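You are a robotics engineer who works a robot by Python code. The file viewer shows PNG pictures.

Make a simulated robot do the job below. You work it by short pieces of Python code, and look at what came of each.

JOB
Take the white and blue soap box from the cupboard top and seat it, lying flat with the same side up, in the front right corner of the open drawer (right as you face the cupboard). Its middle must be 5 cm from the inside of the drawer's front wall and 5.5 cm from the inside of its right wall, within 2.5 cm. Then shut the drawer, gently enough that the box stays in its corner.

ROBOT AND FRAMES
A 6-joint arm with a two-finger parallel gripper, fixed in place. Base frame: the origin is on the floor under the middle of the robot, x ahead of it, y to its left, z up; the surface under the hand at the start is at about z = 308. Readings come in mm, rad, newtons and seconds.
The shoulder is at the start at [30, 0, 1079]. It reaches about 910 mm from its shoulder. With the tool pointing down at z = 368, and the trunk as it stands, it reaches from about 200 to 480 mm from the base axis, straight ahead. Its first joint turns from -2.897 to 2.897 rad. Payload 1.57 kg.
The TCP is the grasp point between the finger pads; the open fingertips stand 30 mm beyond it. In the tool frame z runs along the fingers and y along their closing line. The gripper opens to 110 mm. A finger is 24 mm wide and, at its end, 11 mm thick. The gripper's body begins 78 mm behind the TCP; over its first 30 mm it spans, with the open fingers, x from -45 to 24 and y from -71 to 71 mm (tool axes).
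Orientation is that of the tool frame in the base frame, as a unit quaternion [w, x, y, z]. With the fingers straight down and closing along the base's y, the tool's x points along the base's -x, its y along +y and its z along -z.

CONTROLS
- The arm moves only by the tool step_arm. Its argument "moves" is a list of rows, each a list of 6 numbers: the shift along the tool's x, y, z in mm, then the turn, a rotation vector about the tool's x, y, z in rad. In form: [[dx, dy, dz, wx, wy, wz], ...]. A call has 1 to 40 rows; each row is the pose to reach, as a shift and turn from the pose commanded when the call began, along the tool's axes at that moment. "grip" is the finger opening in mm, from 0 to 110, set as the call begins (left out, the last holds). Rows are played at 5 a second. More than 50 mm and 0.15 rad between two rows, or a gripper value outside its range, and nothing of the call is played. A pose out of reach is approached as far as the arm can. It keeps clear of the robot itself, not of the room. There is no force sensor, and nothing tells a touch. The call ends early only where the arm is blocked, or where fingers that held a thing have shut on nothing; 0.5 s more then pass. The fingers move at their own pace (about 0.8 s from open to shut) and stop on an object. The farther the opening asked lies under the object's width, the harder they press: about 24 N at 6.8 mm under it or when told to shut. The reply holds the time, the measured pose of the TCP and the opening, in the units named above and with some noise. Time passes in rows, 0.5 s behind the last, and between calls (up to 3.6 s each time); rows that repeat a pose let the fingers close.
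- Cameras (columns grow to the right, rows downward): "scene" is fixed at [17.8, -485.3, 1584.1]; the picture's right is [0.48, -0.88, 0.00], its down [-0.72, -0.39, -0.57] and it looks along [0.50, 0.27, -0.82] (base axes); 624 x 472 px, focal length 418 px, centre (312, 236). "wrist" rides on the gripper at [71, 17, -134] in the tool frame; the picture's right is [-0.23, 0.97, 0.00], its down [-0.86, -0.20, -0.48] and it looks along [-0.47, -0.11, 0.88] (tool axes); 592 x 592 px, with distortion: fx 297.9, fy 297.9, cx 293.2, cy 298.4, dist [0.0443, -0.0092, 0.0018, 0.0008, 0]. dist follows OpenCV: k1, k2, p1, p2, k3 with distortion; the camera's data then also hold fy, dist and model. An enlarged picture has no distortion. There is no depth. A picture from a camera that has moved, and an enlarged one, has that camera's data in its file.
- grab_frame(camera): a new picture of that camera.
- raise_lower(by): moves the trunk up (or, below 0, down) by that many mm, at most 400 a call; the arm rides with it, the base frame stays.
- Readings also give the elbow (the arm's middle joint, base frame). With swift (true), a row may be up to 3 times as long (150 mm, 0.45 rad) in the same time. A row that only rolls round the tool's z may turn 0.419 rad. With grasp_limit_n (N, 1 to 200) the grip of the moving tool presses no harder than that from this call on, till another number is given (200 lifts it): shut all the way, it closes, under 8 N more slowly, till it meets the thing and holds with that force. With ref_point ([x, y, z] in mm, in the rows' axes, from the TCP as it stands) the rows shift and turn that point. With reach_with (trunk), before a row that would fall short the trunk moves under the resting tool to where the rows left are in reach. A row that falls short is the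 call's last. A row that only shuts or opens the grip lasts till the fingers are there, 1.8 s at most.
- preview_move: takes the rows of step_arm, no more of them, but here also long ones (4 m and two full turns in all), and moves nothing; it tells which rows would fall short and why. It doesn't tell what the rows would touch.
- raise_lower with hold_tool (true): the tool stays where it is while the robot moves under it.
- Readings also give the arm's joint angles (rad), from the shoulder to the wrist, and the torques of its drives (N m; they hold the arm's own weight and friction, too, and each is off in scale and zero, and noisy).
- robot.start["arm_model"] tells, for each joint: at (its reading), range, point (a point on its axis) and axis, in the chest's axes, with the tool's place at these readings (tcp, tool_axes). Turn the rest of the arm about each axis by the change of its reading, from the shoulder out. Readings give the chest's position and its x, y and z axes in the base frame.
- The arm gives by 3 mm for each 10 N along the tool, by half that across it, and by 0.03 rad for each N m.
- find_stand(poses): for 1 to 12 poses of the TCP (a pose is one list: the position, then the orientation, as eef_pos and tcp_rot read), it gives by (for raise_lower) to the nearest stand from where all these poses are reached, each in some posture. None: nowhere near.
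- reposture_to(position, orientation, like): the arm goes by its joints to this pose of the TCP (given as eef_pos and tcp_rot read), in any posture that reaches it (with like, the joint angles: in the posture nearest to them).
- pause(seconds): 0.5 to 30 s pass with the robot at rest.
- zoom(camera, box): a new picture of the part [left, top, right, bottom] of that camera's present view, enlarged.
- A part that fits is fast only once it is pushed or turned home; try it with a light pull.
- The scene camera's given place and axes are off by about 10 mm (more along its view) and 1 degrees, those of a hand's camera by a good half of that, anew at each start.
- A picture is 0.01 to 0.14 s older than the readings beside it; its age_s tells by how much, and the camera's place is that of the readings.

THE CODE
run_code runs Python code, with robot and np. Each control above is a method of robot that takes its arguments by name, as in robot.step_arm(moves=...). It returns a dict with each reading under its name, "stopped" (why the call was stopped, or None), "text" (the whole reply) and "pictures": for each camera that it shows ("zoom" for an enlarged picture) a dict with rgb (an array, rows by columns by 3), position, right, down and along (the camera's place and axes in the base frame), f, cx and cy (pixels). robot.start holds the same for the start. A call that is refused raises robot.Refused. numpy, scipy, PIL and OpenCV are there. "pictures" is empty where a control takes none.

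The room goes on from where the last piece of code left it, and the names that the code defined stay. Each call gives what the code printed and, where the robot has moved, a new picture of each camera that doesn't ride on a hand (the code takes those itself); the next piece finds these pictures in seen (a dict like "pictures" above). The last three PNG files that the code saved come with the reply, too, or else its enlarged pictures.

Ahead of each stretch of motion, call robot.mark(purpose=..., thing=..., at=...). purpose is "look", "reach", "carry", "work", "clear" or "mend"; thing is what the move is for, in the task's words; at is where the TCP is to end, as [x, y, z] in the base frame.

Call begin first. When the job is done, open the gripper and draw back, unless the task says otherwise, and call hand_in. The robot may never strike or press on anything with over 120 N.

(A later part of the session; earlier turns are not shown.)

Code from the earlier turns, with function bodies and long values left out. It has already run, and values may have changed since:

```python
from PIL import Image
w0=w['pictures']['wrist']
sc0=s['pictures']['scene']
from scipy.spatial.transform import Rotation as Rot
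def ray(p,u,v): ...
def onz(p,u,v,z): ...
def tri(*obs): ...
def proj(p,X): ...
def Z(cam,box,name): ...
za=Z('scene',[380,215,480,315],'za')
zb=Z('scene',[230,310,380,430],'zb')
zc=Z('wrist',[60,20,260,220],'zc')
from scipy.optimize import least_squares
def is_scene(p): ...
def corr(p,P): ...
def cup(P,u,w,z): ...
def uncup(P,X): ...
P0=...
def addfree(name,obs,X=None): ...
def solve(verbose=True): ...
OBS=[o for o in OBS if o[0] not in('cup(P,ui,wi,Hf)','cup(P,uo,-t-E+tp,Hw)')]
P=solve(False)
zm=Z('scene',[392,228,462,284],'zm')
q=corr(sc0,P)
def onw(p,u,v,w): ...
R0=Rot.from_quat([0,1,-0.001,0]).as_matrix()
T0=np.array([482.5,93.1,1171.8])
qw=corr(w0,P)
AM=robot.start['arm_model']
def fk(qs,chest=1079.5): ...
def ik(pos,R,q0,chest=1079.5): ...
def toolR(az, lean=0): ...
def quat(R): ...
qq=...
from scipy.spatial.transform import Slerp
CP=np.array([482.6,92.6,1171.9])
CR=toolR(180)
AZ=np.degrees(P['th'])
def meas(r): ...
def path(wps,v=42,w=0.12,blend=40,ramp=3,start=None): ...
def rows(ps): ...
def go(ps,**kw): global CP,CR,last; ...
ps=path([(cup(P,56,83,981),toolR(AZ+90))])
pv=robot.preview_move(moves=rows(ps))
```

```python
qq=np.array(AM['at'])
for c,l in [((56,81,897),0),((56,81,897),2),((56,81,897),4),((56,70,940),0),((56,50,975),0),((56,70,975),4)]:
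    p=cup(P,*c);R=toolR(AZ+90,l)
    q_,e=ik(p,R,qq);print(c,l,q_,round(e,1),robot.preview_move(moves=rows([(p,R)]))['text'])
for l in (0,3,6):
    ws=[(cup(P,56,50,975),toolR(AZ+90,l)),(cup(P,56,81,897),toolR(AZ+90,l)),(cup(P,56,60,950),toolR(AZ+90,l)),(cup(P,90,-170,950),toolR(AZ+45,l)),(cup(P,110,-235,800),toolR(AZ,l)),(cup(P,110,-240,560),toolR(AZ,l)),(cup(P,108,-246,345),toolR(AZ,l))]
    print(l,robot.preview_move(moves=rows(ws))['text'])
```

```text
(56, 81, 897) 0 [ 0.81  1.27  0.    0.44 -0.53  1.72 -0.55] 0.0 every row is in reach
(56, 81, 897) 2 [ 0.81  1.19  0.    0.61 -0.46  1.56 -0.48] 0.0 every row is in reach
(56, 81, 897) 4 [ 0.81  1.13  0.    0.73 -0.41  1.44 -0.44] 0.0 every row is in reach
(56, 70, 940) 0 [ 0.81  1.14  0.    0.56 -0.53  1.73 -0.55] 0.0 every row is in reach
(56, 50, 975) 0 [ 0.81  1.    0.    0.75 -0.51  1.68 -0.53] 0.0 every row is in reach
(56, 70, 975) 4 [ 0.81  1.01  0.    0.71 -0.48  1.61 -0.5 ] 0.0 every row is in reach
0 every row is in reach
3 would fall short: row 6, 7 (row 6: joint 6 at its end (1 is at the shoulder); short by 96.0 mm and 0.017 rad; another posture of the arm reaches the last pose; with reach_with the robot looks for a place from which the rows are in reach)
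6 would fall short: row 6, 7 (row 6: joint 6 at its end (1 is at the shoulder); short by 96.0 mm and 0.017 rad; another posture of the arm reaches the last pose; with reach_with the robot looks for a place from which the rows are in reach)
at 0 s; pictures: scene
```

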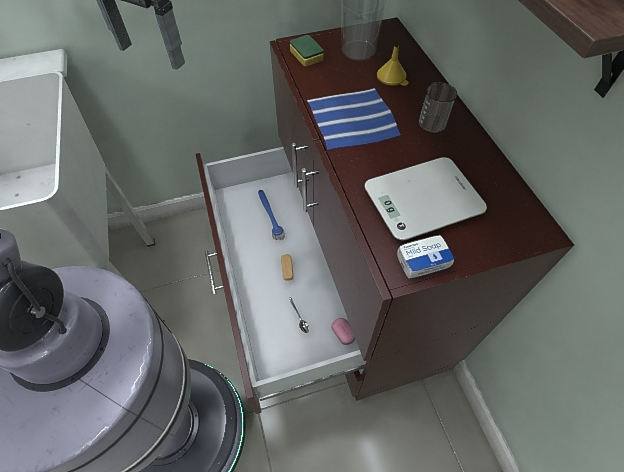

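```python
ps=path([(cup(P,56,55,965),toolR(AZ+90))])
robot.mark(purpose='reach',thing='white and blue soap box',at=[float(x) for x in cup(P,56,81,897)])
r=go(ps,grip=74)
w1=robot.grab_frame(camera='wrist')['pictures']['wrist']
Image.fromarray(w1['rgb']).resize((1184,1184),Image.LANCZOS).save('w1.png')
c=proj(w1,cup(P,56,89,880));print(c)
zn=Z('wrist',[int(c[0]-100),int(c[1]-100),int(c[0]+100),int(c[1]+100)],'zn')
zo=Z('scene',[350,130,530,290],'zo')
T1,R1=meas(r)
```

```text
clock: 4.0
eef_pos: [464.0, -456.8, 963.1]
tcp_rot: [0.001, 0.383, 0.924, -0.001]
finger_gap: 73.9
joint angles: [0.812, 1.025, 0.0, 0.724, -0.503, 1.667, -0.529]
joint torques: [-0.5, -24.26, 0.08, -7.47, 0.1, 0.04, -0.02]
elbow: [243.9, -224.9, 1227.3]
joints allow a turn about the tool's z of: [3.491, -2.443]
trunk travel left (down, up): [-72.0, 518.0]
chest position: [0.1, -0.1, 1079.5]
chest axes: [[1.0, 0.0, 0.0], [0.0, 1.0, 0.0001], [0.0, -0.0001, 1.0]]
stopped None err [-1.66 -0.08 -1.9 ] [-2.61 -1.08 -1.33] cup [ 54.76  53.88 963.1 ]
[303.75 285.96]
zn (592, 592, 3) {'position': array([ 425.9, -394.3, 1097.1]), 'right': array([0.85, 0.53, 0.  ]), 'down': array([ 0.46, -0.75,  0.48]), 'along': array([ 0.25, -0.41, -0.88]), 'f': 885.8, 'cx': 267.5, 'cy': 335.7, 'age_s': 0.042}
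zo (472, 624, 3) {'position': array([  17.8, -485.3, 1584.1]), 'right': array([ 0.48, -0.88,  0.  ]), 'down': array([-0.72, -0.39, -0.57]), 'along': array([ 0.5 ,  0.27, -0.82]), 'f': 1234.4, 'cx': -65.6, 'cy': 312.7, 'age_s': 0.036}
at 4 s; pictures: scene, w1.png, zn.png, zo.png
```

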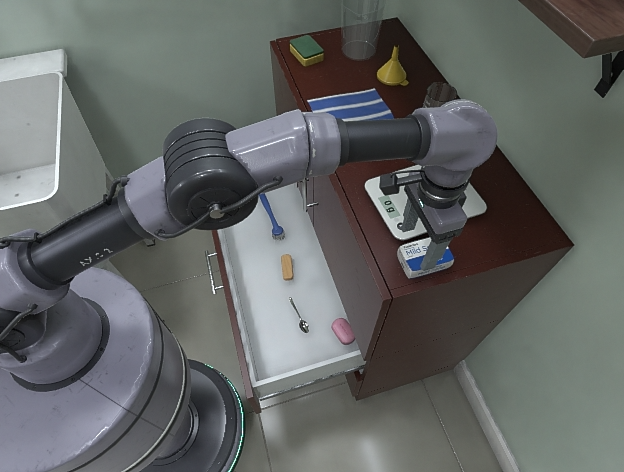

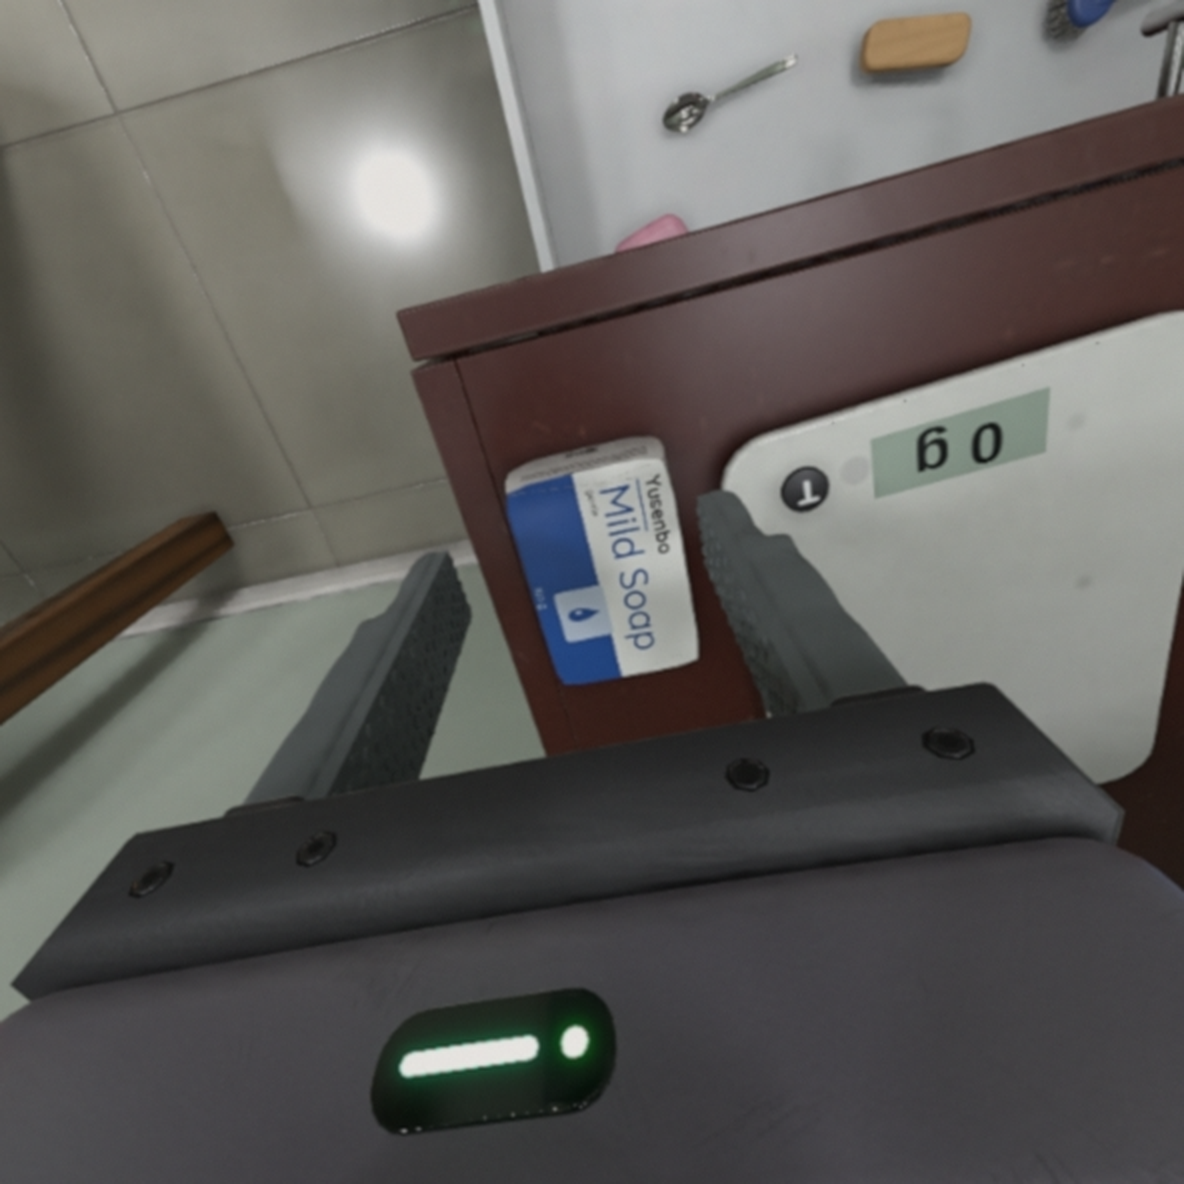

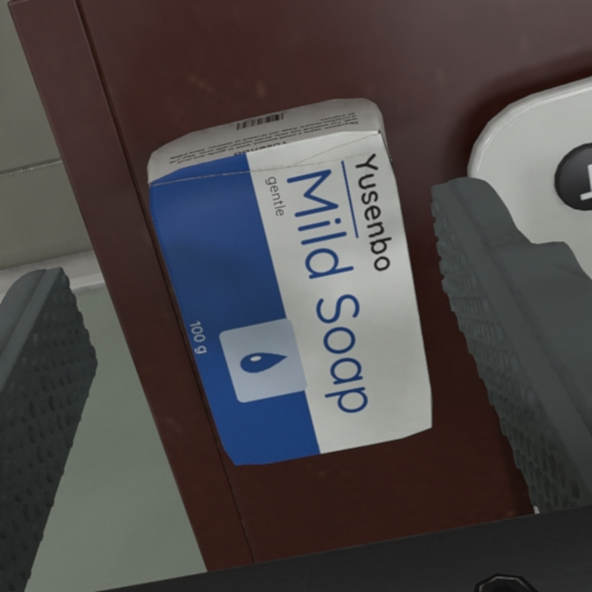

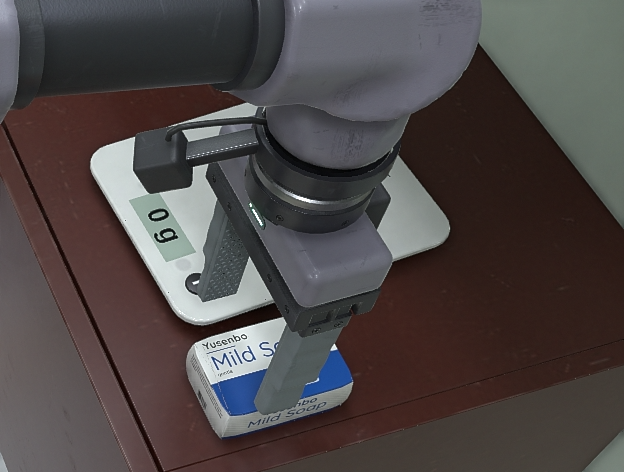

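```python
def addobs(e,*o):
    for ee,l in OBS:
        if ee==e:
            i=OBS.index((ee,l)) if False else None
    for i,(ee,l) in enumerate(OBS):
        if ee==e: OBS[i]=(ee,list(l)+list(o));return
    OBS.append((e,list(o)))
def fr(n):return f'np.array([{n}x,{n}y,{n}z])'
P0.update(P)
addobs('cup(P,0,0,H)',(w1,412/2,372/2,1))
addobs('cup(P,g,-t,Hd)',(w1,397/2,313/2,1))
addobs(fr('spb'),(w1,685/2,112/2,1));addobs(fr('spe'),(w1,796/2,60/2,1));addobs(fr('wood'),(w1,917/2,42/2,1))
addobs(fr('s0'),(w1,987/2,442/2,1));addobs(fr('ssp'),(w1,1084/2,582/2,1))
addfree('drop',[(zm,770/2,490/2),(zn,258,362)])
addfree('bo',[(zm,457/2,270/2),(zn,381,265)])
addfree('bA',[(zm,173/2,312/2,2),(zn,383,130,2)])
addfree('bB',[(zm,849/2,127/2,2),(zn,432,428,2)])
addfree('bC',[(zm,1079/2,524/2,2),(zn,234,464,2)])
addfree('bD',[(zm,374/2,722/2,2),(zn,149,184,2)])
addfree('bE',[(zm,271/2,545/2,2),(zn,246,152,2)])
addfree('bar',[(zm,212/2,630/2,3),(zn,260,121,3)])
OBS.append(("G['T1']+G['R1']@np.array([fw,37,30])",[(zo,203,302,3),(zn,432,186,6)]))
OBS.append(("G['T1']+G['R1']@np.array([-fw,37,30])",[(zo,238,292,3),(zn,443,275,6)]))
OBS.append(("G['T1']+G['R1']@np.array([fw,-37,30])",[(zn,62,268,6)]))
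OBS.append(("G['T1']+G['R1']@np.array([-fw,-37,30])",[(zn,97,360,6)]))
P=solve()
for n in ['drop','bo','bA','bB','bC','bD','bE','bar']:print(n,uncup(P,[P[n+c] for c in 'xyz']))
q=corr(zn,P)
print('sides',[uncup(P,onz(q,u,v,886)) for u,v in [(152,215),(222,437),(395,180),(428,392)]])
print('scale',[uncup(P,onz(q,u,v,874)) for u,v in [(467,172),(533,510)]])
q=corr(zo,P)
for (u,v) in [(378,290),(301,309),(368,318),(299,338),(392,258),(385,240),(300,270),(391,196),(378,226)]:
    o,d=ray(q,u,v);o=R1.T@(o-T1);d=R1.T@d
    print((u,v),'y=-55',o+d*(-55-o[1])/d[1],'x=-45',o+d*(-45-o[0])/d[0])
print(uncup(P,T1))
```

```text
cup(P,0,0,H) [ 1.74 -0.31  0.96  0.59  0.16 -0.96]
cup(P,0,D,H) [-0.76 -1.62]
cup(P,W,0,H) [-0.24  0.32]
cup(P,W,D,H) [0.35 0.17]
cup(P,0,0,0) [-0.45  1.5  -0.47  0.94]
cup(P,g,-t,Hd) [ 0.41  0.67  0.1  -0.41]
cup(P,W-g,-t,Hd) [-0.05 -1.19]
cup(P,g,-t,Hb) [ 0.48 -0.22 -0.59  0.21]
cup(P,W/2,-t,Hb) [0.27 1.6  1.21 0.11]
cup(P,W/2,-t,Hd) [-0.03  0.36 -0.02 -0.26]
cup(P,g,-t-E,Hp) [ 0.57 -0.13  0.18 -0.12]
cup(P,g,-t-E+tp,Hp) [ 0.39 -2.27  0.32  0.51]
cup(P,W-g,-t-E,Hp) [ 0.77  0.53  1.36 -0.67]
cup(P,W-g,-t-E+tp,Hp) [-0.11 -0.1   0.23  0.93]
cup(P,W/2-L/2,wh,zh) [ 0.66 -2.43 -0.09 -1.59]
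cup(P,W/2+L/2,wh,zh) [0.73 1.19 0.99 0.36]
cup(P,ui,wi,Hw) [ 0.14  0.   -0.12  0.32]
cup(P,ui,wb,Hf) [-0.89 -0.52]
cup(P,W-ui,wb,Hf) [-1.13 -0.3 ]
cup(P,W-ui,wi,Hw) [0.09 0.2 ]
cup(P,W-ui,wi,Hf) [-1.12  0.82]
np.array([482.6-fw,92.5+55,1141.9]) [-3.89 -4.29  1.31  0.78]
np.array([482.6+fw,92.5+55,1141.9]) [-6.09 -3.63  3.24  0.36]
np.array([spbx,spby,spbz]) [-0.43 -0.59  0.15 -0.14 -0.79  0.46]
np.array([spex,spey,spez]) [-0.82 -0.42  0.07  0.71 -1.05 -0.01]
np.array([pinkx,pinky,pinkz]) [ 0.09 -0.07  0.03 -0.14]
np.array([bhx,bhy,bhz]) [-0.6   0.52 -0.14  0.78]
np.array([woodx,woody,woodz]) [ 0.29 -0.46  0.24  0.19 -0.5  -0.24]
np.array([dltx,dlty,dltz]) [-0.22  0.29 -0.02  0.32]
np.array([s0x,s0y,s0z]) [ 0.17 -0.89  0.05 -0.28 -0.19 -0.07]
np.array([sspx,sspy,sspz]) [ 0.37 -0.16 -0.07  0.21 -0.04 -0.29]
np.array([slox,sloy,sloz]) [ 0.01 -0.02 -0.   -0.02]
cup(P,uo,-t-E+tp,Hw) [-3.12  0.3 ]
np.array([dropx,dropy,dropz]) [-0.64  0.43  0.27  1.  ]
np.array([box,boy,boz]) [ 0.26 -0.14 -0.07 -0.32]
np.array([bAx,bAy,bAz]) [-1.13  0.2  -0.01  1.19]
np.array([bBx,bBy,bBz]) [ 0.59 -0.7  -0.51 -1.04]
np.array([bCx,bCy,bCz]) [-0.43  0.41  0.3   0.72]
np.array([bDx,bDy,bDz]) [ 0.63 -0.18 -0.04 -0.73]
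np.array([bEx,bEy,bEz]) [-1.07  0.23  0.02  1.19]
np.array([barx,bary,barz]) [ 0.72 -0.13  0.02 -0.83]
G['T1']+G['R1']@np.array([fw,37,30]) [ 0.19  1.9  -6.69  0.03]
G['T1']+G['R1']@np.array([-fw,37,30]) [-3.17  3.41 -2.56  9.84]
G['T1']+G['R1']@np.array([fw,-37,30]) [ 1.76 -2.24]
G['T1']+G['R1']@np.array([-fw,-37,30]) [ 0.5  -3.58]
x0=388.6±0.85, y0=-453.3±0.94, th=0.7859±0.0022, W=894.8±2.4, D=397.7±1.6, H=859±1.8, g=1.431±0.59, t=19.48±0.68, Hd=857.3±1.9, Hb=485.3±3, E=314.2±0.95, Hp=478.4±2.8, L=166.9±1.1, wh=-372.1±1, zh=382.9±3.2, ui=43.02±0.94, wi=-304.7±1, Hw=447.9±3.1, Hf=310±3.9, wb=20.18±2.1, tp=16.9±0.9, uo=32.29±1.3, srx=-0.02322±0.0011, sry=-0.0004506±0.0019, srz=0.01141±0.0018, stx=-2.589±1.7, sty=-0.2081±1.4, stz=4.49±1.5, crx=0.002432±0.0019, cry=0.005659±0.0016, crz=-0.001002±0.0018, ctx=1.19±0.66, cty=-1.529±0.71, ctz=-2.098±1.5, fw=10.88±0.63, spbx=440.3±1.6, spby=-221.2±1.3, spbz=321.3±4, spex=509.6±2, spey=-129.2±1.5, spez=310.3±4.3, pinkx=482.8±1.7, pinky=-337.3±1.4, pinkz=337±4.2, bhx=847.7±5.1, bhy=195.1±3, bhz=323.2±8.1, woodx=595.2±2.3, woody=-70.61±1.8, woodz=341.2±4.4, dltx=697.1±2.2, dlty=-62.56±1.4, dltz=812±2.9, s0x=580±1.3, s0y=-361.4±0.91, s0z=877.5±2.1, sspx=658±1.7, sspy=-379.9±1, sspz=877.8±2.1, slox=703.6±1.9, sloy=-481.9±1.6, sloz=878.3±2.3, dropx=488±0.98, dropy=-494.2±0.92, dropz=892.7±2, box=498.8±1.1, boy=-452.9±0.83, boz=894.1±2.2, bAx=480.5±1.2, bAy=-425.5±0.81, bAz=890.5±2.4, bBx=540.3±1.5, bBy=-486.5±1, bBz=892.3±2.4, bCx=499.8±1.1, bCy=-526.4±1, bCz=892.9±2, bDx=439.3±0.87, bDy=-465.3±0.85, bDz=892.7±2, bEx=455.4±0.95, bEy=-446.8±0.84, bEz=892.2±2.1, barx=457.5±1.2, bary=-443.9±0.91, barz=867.4±2.7
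drop [ 41.32  99.18 892.71]
bo [ 78.16  77.64 894.12]
bA [ 84.56  45.32 890.47]
bB [ 83.75 130.78 892.32]
bC [ 26.86 130.3  892.88]
bD [ 27.28  44.3  892.72]
bE [ 51.8   42.59 892.17]
bar [ 55.31  42.04 867.41]
sides [array([ 24.22,  54.53, 886.  ]), array([ 24.37, 124.78, 886.  ]), array([ 85.75,  59.5 , 886.  ]), array([ 84.89, 123.26, 886.  ])]
scale [array([105.39,  66.01, 874.  ]), array([112.4 , 183.72, 874.  ])]
(378, 290) y=-55 [-21.16 -55.   -98.27] x=-45 [-45.   -34.05 -59.12]
(301, 309) y=-55 [  22.51  -55.   -100.33] x=-45 [-45.    13.83  27.76]
(368, 318) y=-55 [-24.04 -55.   -71.04] x=-45 [-45.   -36.75 -35.15]
(299, 338) y=-55 [ 15.75 -55.   -70.01] x=-45 [-45.     5.44  49.05]
(392, 258) y=-55 [ -19.73  -55.   -126.45] x=-45 [-45.   -32.69 -87.03]
(385, 240) y=-55 [  -9.84  -55.   -145.02] x=-45 [-45.   -22.96 -90.53]
(300, 270) y=-55 [  32.95  -55.   -138.33] x=-45 [-45.    27.64   4.16]
(391, 196) y=-55 [  -0.94  -55.   -181.46] x=-45 [ -45.    -13.63 -116.55]
(378, 226) y=-55 [  -1.61  -55.   -159.11] x=-45 [-45.   -14.35 -92.06]
[ 50.79  55.79 963.1 ]
at 4 s; pictures: none, as the robot has not moved
```

```python
AZ=np.degrees(P['th'])
off=(CP-T1)*0.8
G=cup(P,54.5,81.5,900)
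ps=path([(cup(P,54.5,78,928)+off,toolR(AZ+90)),(G+off,toolR(AZ+90))],v=16,blend=12,ramp=2)
pv=robot.preview_move(moves=rows(ps));print(len(ps),pv['text'])
if 'every row' in pv['text']:
    robot.mark(purpose='reach',thing='white and blue soap box',at=[float(x) for x in G])
    r=go(ps,grip=71)
    if r['stopped'] is None and np.linalg.norm(meas(r)[0]-G)<4:
        r=go([(CP,CR)],grip=0,grasp_limit_n=20)
    T2,R2=meas(r)
    w2=robot.grab_frame(camera='wrist')['pictures']['wrist']
    Image.fromarray(w2['rgb']).resize((1184,1184),Image.LANCZOS).save('w2.png')
    zp=Z('scene',[380,200,500,290],'zp')
```

```text
6 every row is in reach
clock: 5.6
eef_pos: [485.5, -473.1, 899.2]
tcp_rot: [0.0, 0.383, 0.924, 0.0]
finger_gap: 71.1
joint angles: [0.805, 1.253, 0.0, 0.463, -0.522, 1.712, -0.541]
joint torques: [0.22, -25.66, 0.1, -7.78, 0.08, -0.02, -0.03]
elbow: [264.9, -241.7, 1150.3]
joints allow a turn about the tool's z of: [3.665, -2.443]
trunk travel left (down, up): [-72.0, 518.0]
chest position: [0.1, -0.1, 1079.5]
chest axes: [[1.0, 0.0, 0.0], [0.0, 1.0, 0.0001], [0.0, -0.0001, 1.0]]
stopped None err [-0.64 -0.83 -2.32] [ 0.    0.   -0.99] cup [ 54.45  82.53 899.2 ]
clock: 6.8
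eef_pos: [485.6, -473.2, 899.5]
tcp_rot: [0.0, 0.383, 0.924, 0.0]
finger_gap: 60.8
joint angles: [0.805, 1.253, 0.0, 0.461, -0.524, 1.716, -0.543]
joint torques: [-0.02, -25.49, 0.1, -8.47, -0.03, 0.11, -0.09]
elbow: [264.9, -241.7, 1150.3]
joints allow a turn about the tool's z of: [3.665, -2.443]
trunk travel left (down, up): [-72.0, 518.0]
chest position: [0.2, -0.1, 1079.5]
chest axes: [[1.0, 0.0, -0.0001], [0.0, 1.0, 0.0001], [0.0001, -0.0001, 1.0]]
stopped None err [-0.54 -0.93 -2.02] [ 0.    0.   -0.99] cup [ 54.45  82.67 899.5 ]
zp (472, 624, 3) {'position': array([  17.8, -485.3, 1584.1]), 'right': array([ 0.48, -0.88,  0.  ]), 'down': array([-0.72, -0.39, -0.57]), 'along': array([ 0.5 ,  0.27, -0.82]), 'f': 2175.9, 'cx': -353.6, 'cy': 189.2, 'age_s': 0.018}
at 7 s; pictures: scene, w2.png, zp.png
```

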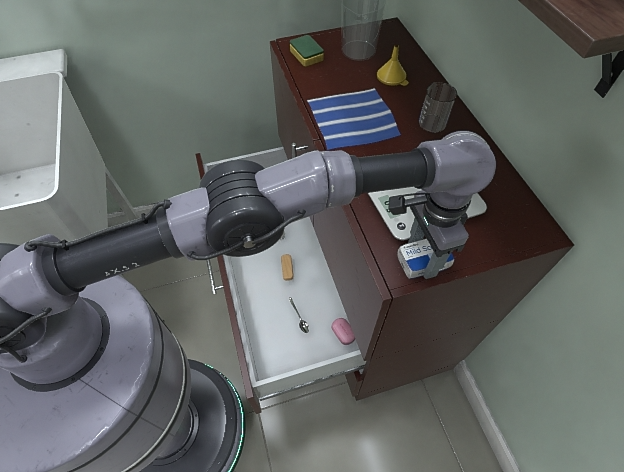

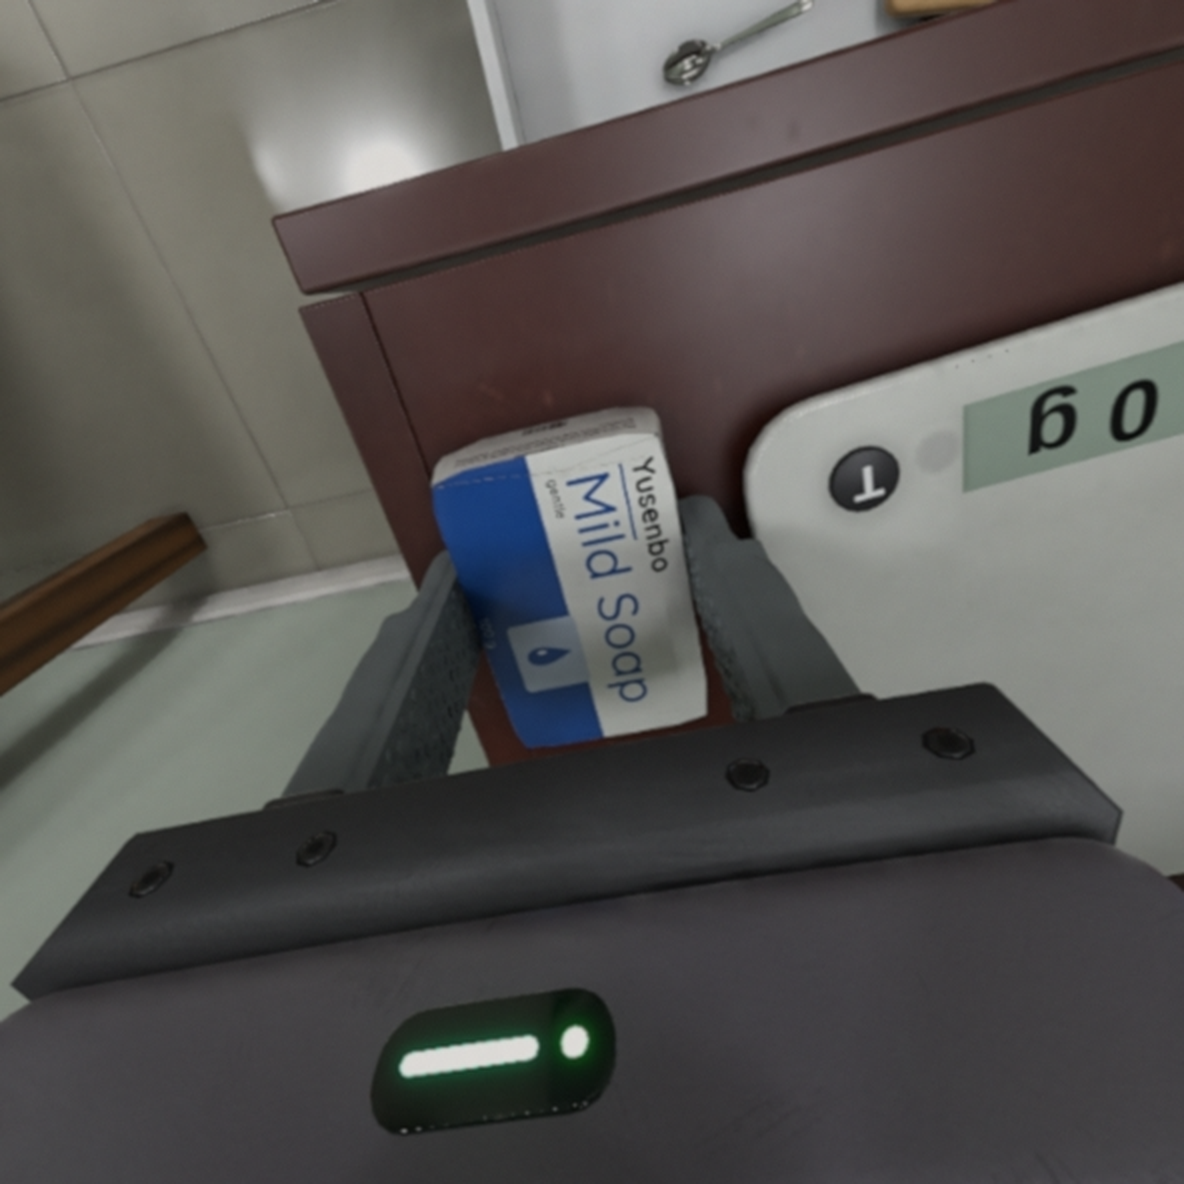

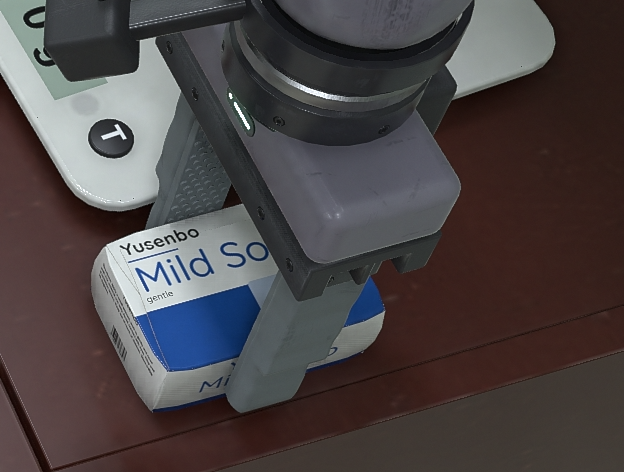

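```python
ws=[(cup(P,54.5,68,948),toolR(AZ+90)),(cup(P,70,-120,948),toolR(AZ+60)),(cup(P,100,-195,840),toolR(AZ+25)),(cup(P,108,-215,700),toolR(AZ)),(cup(P,106,-238,545),toolR(AZ))]
ps=path(ws,v=38,blend=40,ramp=3)
qq=np.array(last['joint angles'])
for p,R in ps:
    qq,e=ik(p,R,qq);print(uncup(P,p),qq,round(e,1))
pv=robot.preview_move(moves=rows(ps+[(cup(P,104,-243,z),toolR(AZ)) for z in (500,450,400,375,348)]));print(len(ps),pv['text'])
if 'every row' in pv['text']:
    robot.mark(purpose='carry',thing='white and blue soap box',at=[float(x) for x in cup(P,104,-244,349)])
    r=go(ps)
    T3,R3=meas(r)
    w3=robot.grab_frame(camera='wrist')['pictures']['wrist']
    Image.fromarray(w3['rgb']).resize((1184,1184),Image.LANCZOS).save('w3.png')
    zq=Z('scene',[220,290,380,430],'zq')
```

```text
[ 55.31  79.8  909.9 ] [ 0.8   1.22  0.    0.49 -0.52  1.72 -0.54] 0.0
[ 55.02  72.5  928.87] [ 0.8   1.15  0.    0.58 -0.51  1.69 -0.53] 0.0
[ 56.21  49.71 943.75] [ 0.8   1.    0.    0.83 -0.46  1.56 -0.42] 0.0
[ 58.84  15.37 948.  ] [ 0.8   0.85  0.    1.11 -0.4   1.4  -0.27] 0.0
[ 61.93 -22.08 948.  ] [ 0.79  0.73  0.    1.34 -0.35  1.26 -0.11] 0.0
[ 65.02 -59.54 948.  ] [ 0.79  0.63  0.    1.53 -0.31  1.15  0.04] 0.0
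[ 68.27 -95.63 946.75] [ 0.78  0.54  0.    1.7  -0.29  1.06  0.18] 0.0
[  72.59 -122.76  937.29] [ 0.77  0.48  0.    1.82 -0.26  0.97  0.32] 0.0
[  78.08 -140.19  918.92] [ 0.76  0.48  0.    1.91 -0.23  0.88  0.48] 0.0
[  83.91 -154.76  897.94] [ 0.75  0.49  0.    1.98 -0.2   0.78  0.64] 0.0
[  89.73 -169.34  876.96] [ 0.73  0.51  0.    2.04 -0.18  0.69  0.8 ] 0.0
[  95.45 -183.63  855.49] [ 0.71  0.53  0.    2.1  -0.15  0.59  0.97] 0.0
[  99.85 -194.62  828.25] [ 0.7   0.58  0.    2.14 -0.12  0.48  1.12] 0.0
[ 102.63 -201.57  793.99] [ 0.69  0.67  0.    2.16 -0.09  0.37  1.28] 0.0
[ 104.75 -206.88  756.84] [ 0.68  0.77  0.    2.15 -0.06  0.25  1.43] 0.0
[ 106.66 -212.2   719.69] [ 0.68  0.87  0.    2.14 -0.04  0.15  1.57] 0.0
[ 107.52 -217.61  682.54] [ 0.67  0.98  0.    2.11 -0.02  0.06  1.66] 0.0
[ 107.3  -223.11  645.37] [ 0.67  1.09  0.    2.07  0.01 -0.02  1.69] 0.0
[ 106.82 -228.62  608.19] [ 0.67  1.2   0.    2.01  0.02 -0.08  1.7 ] 0.0
[ 106.38 -233.59  574.74] [ 0.67  1.3   0.    1.95  0.03 -0.12  1.72] 0.0
[ 106.11 -236.71  553.67] [ 0.67  1.36  0.    1.91  0.04 -0.15  1.72] 0.0
[ 106. -238.  545.] [ 0.67  1.39  0.    1.89  0.04 -0.15  1.72] 0.0
22 every row is in reach
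clock: 11.6
eef_pos: [295.7, -212.2, 545.3]
tcp_rot: [0.0, 0.924, 0.383, 0.0]
finger_gap: 60.9
joint angles: [0.674, 1.381, 0.0, 1.89, 0.019, -0.148, 1.737]
joint torques: [0.23, -18.61, 0.23, 0.16, -0.05, -0.05, -0.02]
elbow: [300.8, -211.5, 1108.9]
joints allow a turn about the tool's z of: [1.222, -4.712]
trunk travel left (down, up): [-72.0, 518.0]
chest position: [0.2, -0.1, 1079.5]
chest axes: [[1.0, 0.0, -0.0001], [0.0, 1.0, 0.0001], [0.0001, -0.0001, 1.0]]
stopped None err [ 0.53 -2.1   0.3 ] [ 0.    0.   -0.01] cup [ 104.89 -236.14  545.3 ]
zq (472, 624, 3) {'position': array([  17.8, -485.3, 1584.1]), 'right': array([ 0.48, -0.88,  0.  ]), 'down': array([-0.72, -0.39, -0.57]), 'along': array([ 0.5 ,  0.27, -0.82]), 'f': 1410.8, 'cx': 352.5, 'cy': -182.1, 'age_s': 0.017}
at 12 s; pictures: scene, w3.png, zq.png
```

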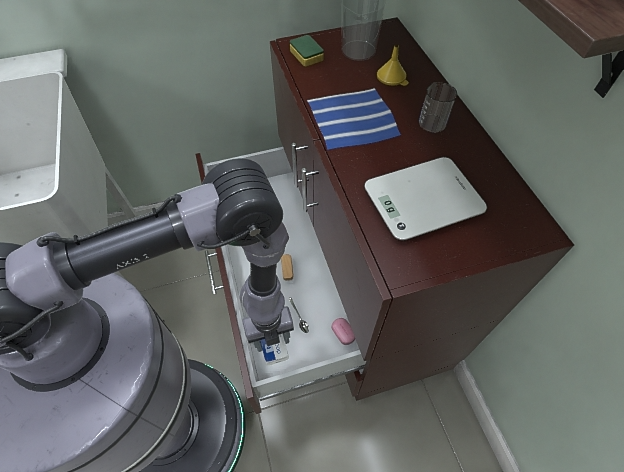

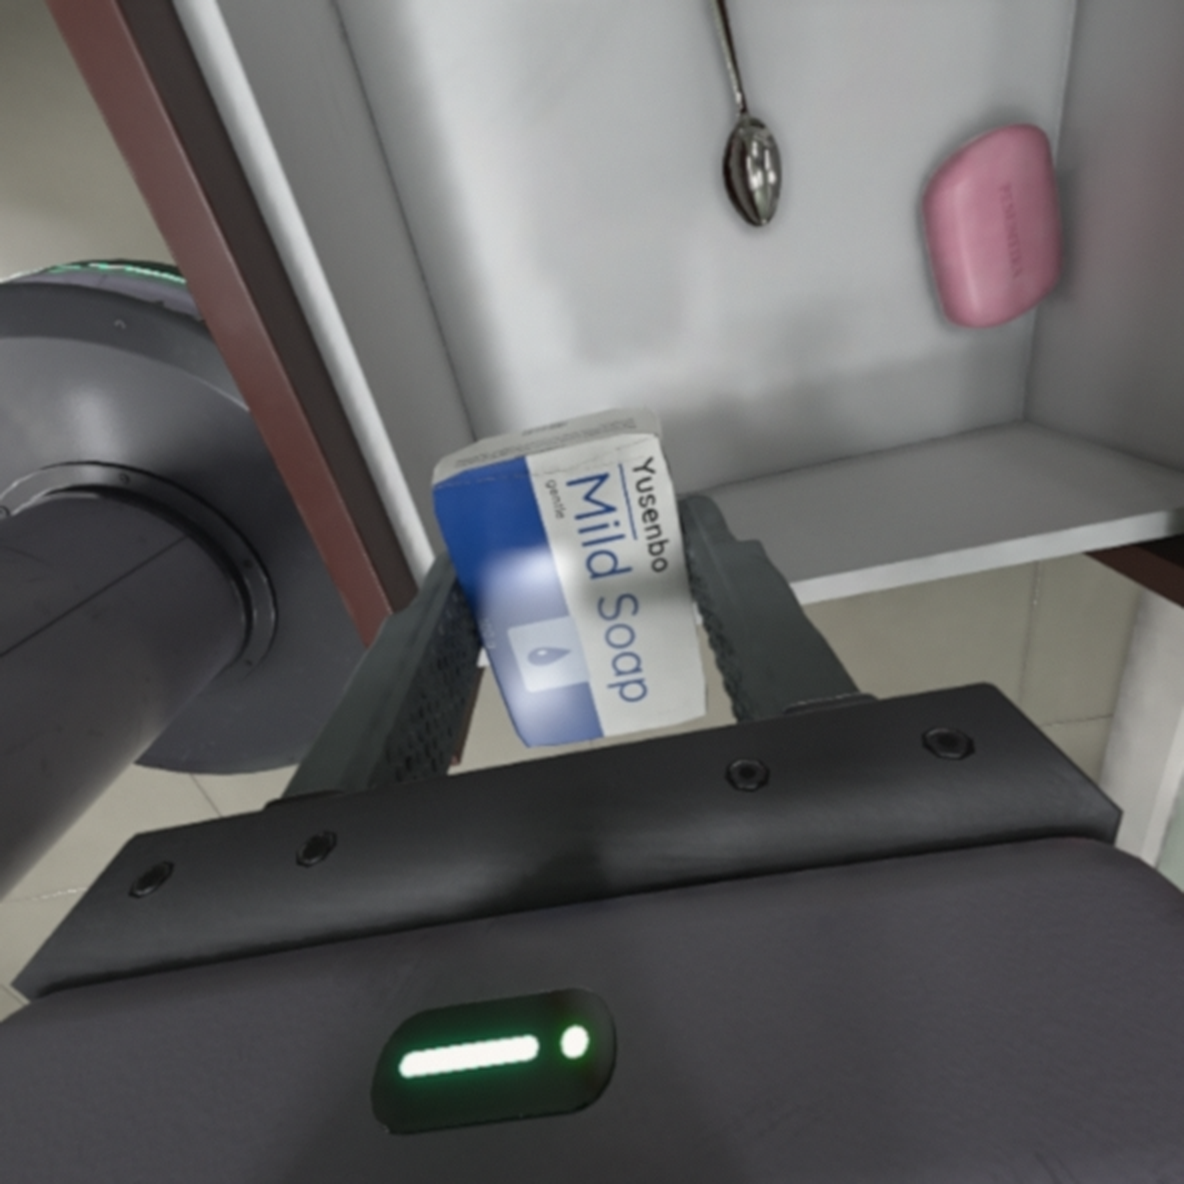

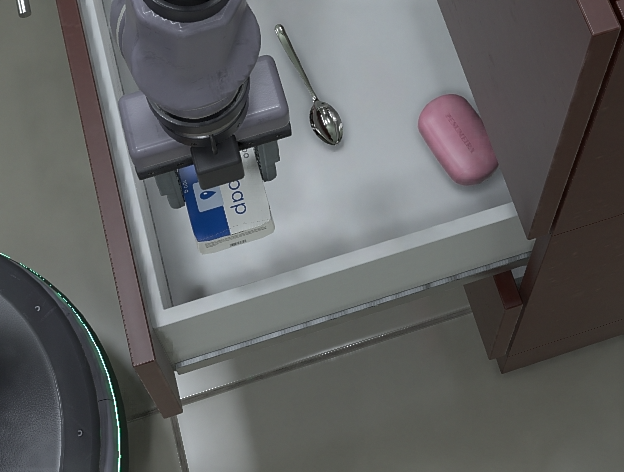

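```python
P0.update(P)
cnt=[0]
def addline(tmpl,init,p,pts,sg=1):
    for u,v in pts:
        cnt[0]+=1;k=f'l{cnt[0]}';P0[k]=init
        OBS.append((tmpl.replace('#',k),[(p,u,v,sg)]))
h=lambda L:[(u/2,v/2) for u,v in L]
addline('cup(P,#,wi,Hf)',200,w3,h([(333,0),(425,280),(477,438)]))
addline('cup(P,#,wi,Hw)',200,w3,h([(200,0),(437,555)]),1.5)
addline('cup(P,#,-t-E+tp,Hp)',200,w3,h([(115,0),(392,610)]))
addline('cup(P,#,-t-E,Hp)',200,w3,h([(46,0),(365,645)]))
addline('cup(P,ui,#,Hf)',-150,w3,h([(740,480)]))
addline('cup(P,ui,#,Hw)',-150,w3,h([(792,583),(1150,515)]))
addline('cup(P,uo,#,Hw)',-150,w3,h([(803,604),(1100,550)]))
addline('cup(P,ui,#,Hw)',-150,zb,[(525,157)],1.5)
addline('cup(P,uo,#,Hw)',-150,zb,[(531,172)],1.5)
addline('cup(P,#,wi,Hf)',150,zb,[(129,277),(66,0)],1.5)
addobs('cup(P,ui,wb,Hf)',(w3,1026/2,420/2,1))
addobs(fr('spb'),(w3,752/2,170/2,1.5))
addfree('ptx',[(zb,465,78),(zc,279,524),(w3,1010/2,230/2,1),(zq,460,133)])
addfree('sptip',[(zb,320,90),(zc,354,442),(w3,760/2,225/2,1)])
addobs('cup(P,0,0,H)',(w2,299/2,310/2,1));addobs('cup(P,g,-t,Hd)',(w2,272/2,219/2,1));addobs(fr('s0'),(w2,1134/2,410/2,1))
addobs(fr('drop'),(w2,545/2,656/2,1.5));addobs(fr('bo'),(w2,658/2,563/2,1.5))
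OBS.append(("G['T3']+G['R3']@G['R2'].T@(np.array([dropx,dropy,dropz])-G['T2'])",[(zq,206,194,1.5)]))
P=solve()
print('TCP',uncup(P,T3),'grasp',uncup(P,T2))
Bc=np.mean([[P[n+c] for c in 'xyz'] for n in ['bA','bB','bC','bD']],axis=0);Bt=R2.T@(Bc-T2);print('box top centre in tool',Bt)
q=corr(zq,P)
for (u,v) in [(138,180),(291,134),(133,165),(288,115),(201,189),(243,177)]:
    o,d=ray(q,u,v);o=R3.T@(o-T3);d=R3.T@d
    print((u,v),'z=-78',o+d*(-78-o[2])/d[2],'z=-100',o+d*(-100-o[2])/d[2])
```

```text
cup(P,0,0,H) [ 2.7  -0.    1.44  0.74 -0.47 -0.15  1.02 -1.57]
cup(P,0,D,H) [-0.64 -1.32]
cup(P,W,0,H) [ 0.09 -0.25]
cup(P,W,D,H) [ 0.23 -0.19]
cup(P,0,0,0) [-0.1   1.12 -0.27  0.72]
cup(P,g,-t,Hd) [ 0.77  0.76 -0.34  0.17  0.51 -0.86]
cup(P,W-g,-t,Hd) [ 0.15 -1.45]
cup(P,g,-t,Hb) [ 0.5  -0.01 -0.81  0.28]
cup(P,W/2,-t,Hb) [0.33 1.74 1.3  0.06]
cup(P,W/2,-t,Hd) [0.15 0.27 0.53 0.02]
cup(P,g,-t-E,Hp) [ 1.14 -0.11 -0.05  0.23]
cup(P,g,-t-E+tp,Hp) [ 0.25 -2.03  0.27  0.17]
cup(P,W-g,-t-E,Hp) [ 1.08  0.59  1.06 -0.81]
cup(P,W-g,-t-E+tp,Hp) [-0.13  0.03  0.22  0.48]
cup(P,W/2-L/2,wh,zh) [ 0.74 -2.59 -0.25 -1.76]
cup(P,W/2+L/2,wh,zh) [0.83 1.04 0.85 0.11]
cup(P,ui,wi,Hw) [ 0.31 -0.6  -0.45  0.54]
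cup(P,ui,wb,Hf) [-0.91  0.03 -0.34 -0.55]
cup(P,W-ui,wb,Hf) [-1.53 -0.48]
cup(P,W-ui,wi,Hw) [0.23 0.02]
cup(P,W-ui,wi,Hf) [-0.86  1.11]
np.array([482.6-fw,92.5+55,1141.9]) [-0.63 -2.94 -0.56  1.67]
np.array([482.6+fw,92.5+55,1141.9]) [-2.37 -2.67  1.55  1.99]
np.array([spbx,spby,spbz]) [-1.15 -0.84  1.23 -0.16 -1.04  0.45  1.48  0.86]
np.array([spex,spey,spez]) [-1.01 -0.64  0.09  0.68 -1.54  0.05]
np.array([pinkx,pinky,pinkz]) [ 0.03 -0.03  0.01 -0.05]
np.array([bhx,bhy,bhz]) [-0.54  0.47 -0.13  0.69]
np.array([woodx,woody,woodz]) [ 0.12 -0.87  0.28  0.28 -0.93 -0.24]
np.array([dltx,dlty,dltz]) [-0.21  0.28 -0.02  0.31]
np.array([s0x,s0y,s0z]) [ 0.53 -0.98  0.27  0.43 -1.1   0.46  0.2  -0.66]
np.array([sspx,sspy,sspz]) [ 0.05 -0.57 -0.11  0.86 -0.32 -0.45]
np.array([slox,sloy,sloz]) [-0.14  0.25  0.01  0.31]
cup(P,uo,-t-E+tp,Hw) [-3.28  0.81]
np.array([dropx,dropy,dropz]) [-1.17 -0.11 -1.38  1.41  0.52 -0.57]
np.array([box,boy,boz]) [ 0.16 -0.09 -0.74 -0.17  2.43 -0.06]
np.array([bAx,bAy,bAz]) [-1.43  0.24 -0.01  1.54]
np.array([bBx,bBy,bBz]) [ 0.73 -0.87 -0.63 -1.36]
np.array([bCx,bCy,bCz]) [-0.36  0.35  0.26  0.61]
np.array([bDx,bDy,bDz]) [ 0.33 -0.1  -0.02 -0.38]
np.array([bEx,bEy,bEz]) [-1.37  0.28  0.03  1.56]
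np.array([barx,bary,barz]) [ 0.38 -0.07  0.01 -0.44]
G['T1']+G['R1']@np.array([fw,37,30]) [ 0.3   1.87 -8.49  1.04]
G['T1']+G['R1']@np.array([-fw,37,30]) [-2.69  3.29 -4.12 11.72]
G['T1']+G['R1']@np.array([fw,-37,30]) [ 1.17 -1.36]
G['T1']+G['R1']@np.array([-fw,-37,30]) [ 0.29 -1.86]
cup(P,l1,wi,Hf) [ 0.56 -0.16]
cup(P,l2,wi,Hf) [-0.48  0.14]
cup(P,l3,wi,Hf) [-1.23  0.25]
cup(P,l4,wi,Hw) [ 7.61 -0.63]
cup(P,l5,wi,Hw) [-1.55  0.43]
cup(P,l6,-t-E+tp,Hp) [ 0.23 -0.1 ]
cup(P,l7,-t-E+tp,Hp) [ 0.02 -0.01]
cup(P,l8,-t-E,Hp) [-0.27  0.13]
cup(P,l9,-t-E,Hp) [-0.03  0.02]
cup(P,ui,l10,Hf) [0.15 0.88]
cup(P,ui,l11,Hw) [0.09 0.55]
cup(P,ui,l12,Hw) [-0.01 -0.03]
cup(P,uo,l13,Hw) [0.05 0.28]
cup(P,uo,l14,Hw) [-0.1  -0.62]
cup(P,ui,l15,Hw) [-0.07 -0.24]
cup(P,uo,l16,Hw) [0.01 0.03]
cup(P,l17,wi,Hf) [-0.23  0.05]
cup(P,l18,wi,Hf) [-1.05  0.2 ]
np.array([ptxx,ptxy,ptxz]) [-0.21 -0.07  1.51 -0.67  0.75  0.04 -0.1   1.22]
np.array([sptipx,sptipy,sptipz]) [-0.41  0.46  0.63 -1.96  1.31 -0.25]
G['T3']+G['R3']@G['R2'].T@(np.array([dropx,dropy,dropz])-G['T2']) [2.31 1.68]
x0=388.4±0.62, y0=-453.6±0.67, th=0.786±0.0018, W=897±1.5, D=398.1±1.4, H=858.9±1.4, g=1.631±0.53, t=19.68±0.56, Hd=857.1±1.4, Hb=483.9±2.4, E=314.6±0.77, Hp=476.9±1.6, L=167.2±1.1, wh=-373±0.81, zh=381.6±2.4, ui=43.56±0.7, wi=-305.3±0.78, Hw=447.1±1.5, Hf=307.8±2.5, wb=20.57±1.6, tp=16.47±0.53, uo=32.17±0.79, srx=-0.02334±0.00095, sry=-0.0003762±0.0016, srz=0.01112±0.0016, stx=-3.165±1.6, sty=-0.2214±1.2, stz=3.065±1.3, crx=0.002279±0.0014, cry=0.006619±0.001, crz=-0.0004165±0.0016, ctx=1.215±0.52, cty=-1.795±0.65, ctz=-2.745±1.2, fw=11.03±0.59, spbx=440.5±1.1, spby=-219.9±1.1, spbz=318.5±3.9, spex=509.6±1.4, spey=-128.4±1.3, spez=309.1±3.8, pinkx=482.9±1.3, pinky=-337±1.1, pinkz=335.2±3.4, bhx=848.5±4.6, bhy=196.5±2.7, bhz=321.4±7.7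, woodx=595.3±1.7, woody=-69.62±1.5, woodz=340.5±4.1, dltx=696.9±1.9, dlty=-61.99±1.2, dltz=812.1±2.7, s0x=580.3±1.1, s0y=-361.3±0.59, s0z=877.2±1.6, sspx=658±1.4, sspy=-379.4±0.8, sspz=878.2±1.8, slox=703.7±1.7, sloy=-481.8±1.4, sloz=878.1±2, dropx=487.7±0.83, dropy=-494±0.68, dropz=893.1±1.6, box=499±0.99, boy=-452.7±0.59, boz=893.6±2, bAx=480.8±1, bAy=-425.2±0.63, bAz=889.5±2.2, bBx=540.9±1.4, bBy=-486.5±0.77, bBz=891.5±2.3, bCx=500.1±0.97, bCy=-526.5±0.78, bCz=892.3±1.8, bDx=439.3±0.71, bDy=-465.2±0.64, bDz=892.1±1.7, bEx=455.5±0.8, bEy=-446.6±0.66, bEz=891.5±1.9, barx=457.7±1.1, bary=-443.7±0.72, barz=866.6±2.5, l1=307.3±1.3, l2=195.3±1.2, l3=107.9±1.5, l4=266.7±1.1, l5=91.45±1.6, l6=260.4±0.94, l7=84.59±1.2, l8=263.8±0.95, l9=71.84±1.3, l10=-148.1±1.5, l11=-157.6±1.1, l12=-17.68±1.4, l13=-153.5±1.2, l14=-34.03±1.3, l15=-14.4±1.2, l16=-14.18±1.2, l17=85.2±1.4, l18=320.9±1.8, ptxx=483.1±0.97, ptxy=-337.6±0.92, ptxz=335.4±2.8, sptipx=426.1±1, sptipy=-237.5±1, sptipz=317.8±3.6
TCP [ 105.33 -236.17  545.3 ] grasp [ 54.86  82.63 899.5 ]
box top centre in tool [-5.18  1.46  8.14]
(138, 180) z=-78 [-20.82 -56.9  -78.  ] z=-100 [ -29.22  -55.74 -100.  ]
(291, 134) z=-78 [-20.1   54.18 -78.  ] z=-100 [ -28.52   52.8  -100.  ]
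(133, 165) z=-78 [ -9.19 -57.96 -78.  ] z=-100 [ -17.86  -56.77 -100.  ]
(288, 115) z=-78 [ -5.77  55.97 -78.  ] z=-100 [ -14.51   54.55 -100.  ]
(201, 189) z=-78 [-40.07 -16.39 -78.  ] z=-100 [ -48.03  -16.16 -100.  ]
(243, 177) z=-78 [-40.41  13.67 -78.  ] z=-100 [ -48.36   13.22 -100.  ]
at 12 s; pictures: none, as the robot has not moved
```

```python
AZ=np.degrees(P['th'])
off=(CP-T3)*0.85
Gp=cup(P,P['ui']+55+5.2,P['wi']+60,P['Hf']+40.6-0.5)
ps=path([(cup(P,104,P['wi']+63,400)+off,toolR(AZ)),(Gp+off,toolR(AZ))],v=24,blend=20,ramp=4)
qq=np.array(last['joint angles'])
for p,R in ps:
    qq,e=ik(p,R,qq);print(uncup(P,p),qq,round(e,1))
pv=robot.preview_move(moves=rows(ps));print(len(ps),pv['text'])
if 'every row' in pv['text']:
    robot.mark(purpose='carry',thing='white and blue soap box',at=[float(x) for x in Gp])
    r=go(ps)
    T4,R4=meas(r)
    w4=robot.grab_frame(camera='wrist')['pictures']['wrist']
    Image.fromarray(w4['rgb']).resize((1184,1184),Image.LANCZOS).save('w4.png')
    zr=Z('scene',[230,320,340,410],'zr')
```

```text
[ 106.41 -238.19  540.89] [ 0.67  1.4   0.    1.88  0.04 -0.15  1.72] 0.0
[ 106.3  -238.59  530.9 ] [ 0.67  1.43  0.    1.85  0.04 -0.16  1.72] 0.0
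[ 106.14 -239.23  515.04] [ 0.67  1.47  0.    1.81  0.04 -0.16  1.73] 0.0
[ 105.91 -240.09  493.3 ] [ 0.67  1.54  0.    1.75  0.04 -0.16  1.73] 0.0
[ 105.67 -241.03  469.81] [ 0.67  1.6   0.    1.67  0.04 -0.16  1.72] 0.0
[ 105.43 -241.97  446.31] [ 0.67  1.67  0.    1.59  0.04 -0.14  1.72] 0.0
[ 105.19 -242.91  422.81] [ 0.67  1.74  0.    1.51  0.03 -0.13  1.72] 0.0
[ 104.98 -243.94  399.32] [ 0.67  1.82  0.    1.42  0.03 -0.1   1.71] 0.0
[ 104.85 -245.11  377.6 ] [ 0.67  1.88  0.    1.32  0.02 -0.08  1.7 ] 0.0
[ 104.77 -246.02  361.75] [ 0.67  1.94  0.    1.25  0.01 -0.05  1.7 ] 0.0
[ 104.73 -246.59  351.77] [ 0.67  1.97  0.    1.2   0.01 -0.03  1.69] 0.0
[ 104.71 -246.83  347.66] [ 0.67  1.98  0.    1.18  0.01 -0.02  1.69] 0.0
12 every row is in reach
clock: 14.3
eef_pos: [288.5, -208.4, 346.9]
tcp_rot: [0.001, 0.924, 0.382, 0.0]
finger_gap: 60.9
joint angles: [0.675, 1.984, 0.0, 1.169, -0.044, -0.016, 1.731]
joint torques: [0.31, -16.1, 0.12, -1.61, 0.14, -0.08, -0.21]
elbow: [262.6, -187.6, 906.7]
joints allow a turn about the tool's z of: [3.142, -6.283]
trunk travel left (down, up): [-72.0, 518.0]
chest position: [-0.1, 0.2, 1079.6]
chest axes: [[1.0, 0.0, 0.0002], [0.0, 1.0, -0.0002], [-0.0002, 0.0002, 1.0]]
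stopped None err [ 0.78 -3.29 -0.76] [-1.85 -0.77 -1.98] cup [ 102.93 -243.95  346.9 ]
zr (472, 624, 3) {'position': array([  17.8, -485.3, 1584.1]), 'right': array([ 0.48, -0.88,  0.  ]), 'down': array([-0.72, -0.39, -0.57]), 'along': array([ 0.5 ,  0.27, -0.82]), 'f': 2194.5, 'cx': 453.6, 'cy': -440.5, 'age_s': 0.04}
at 14 s; pictures: scene, w4.png, zr.png
```

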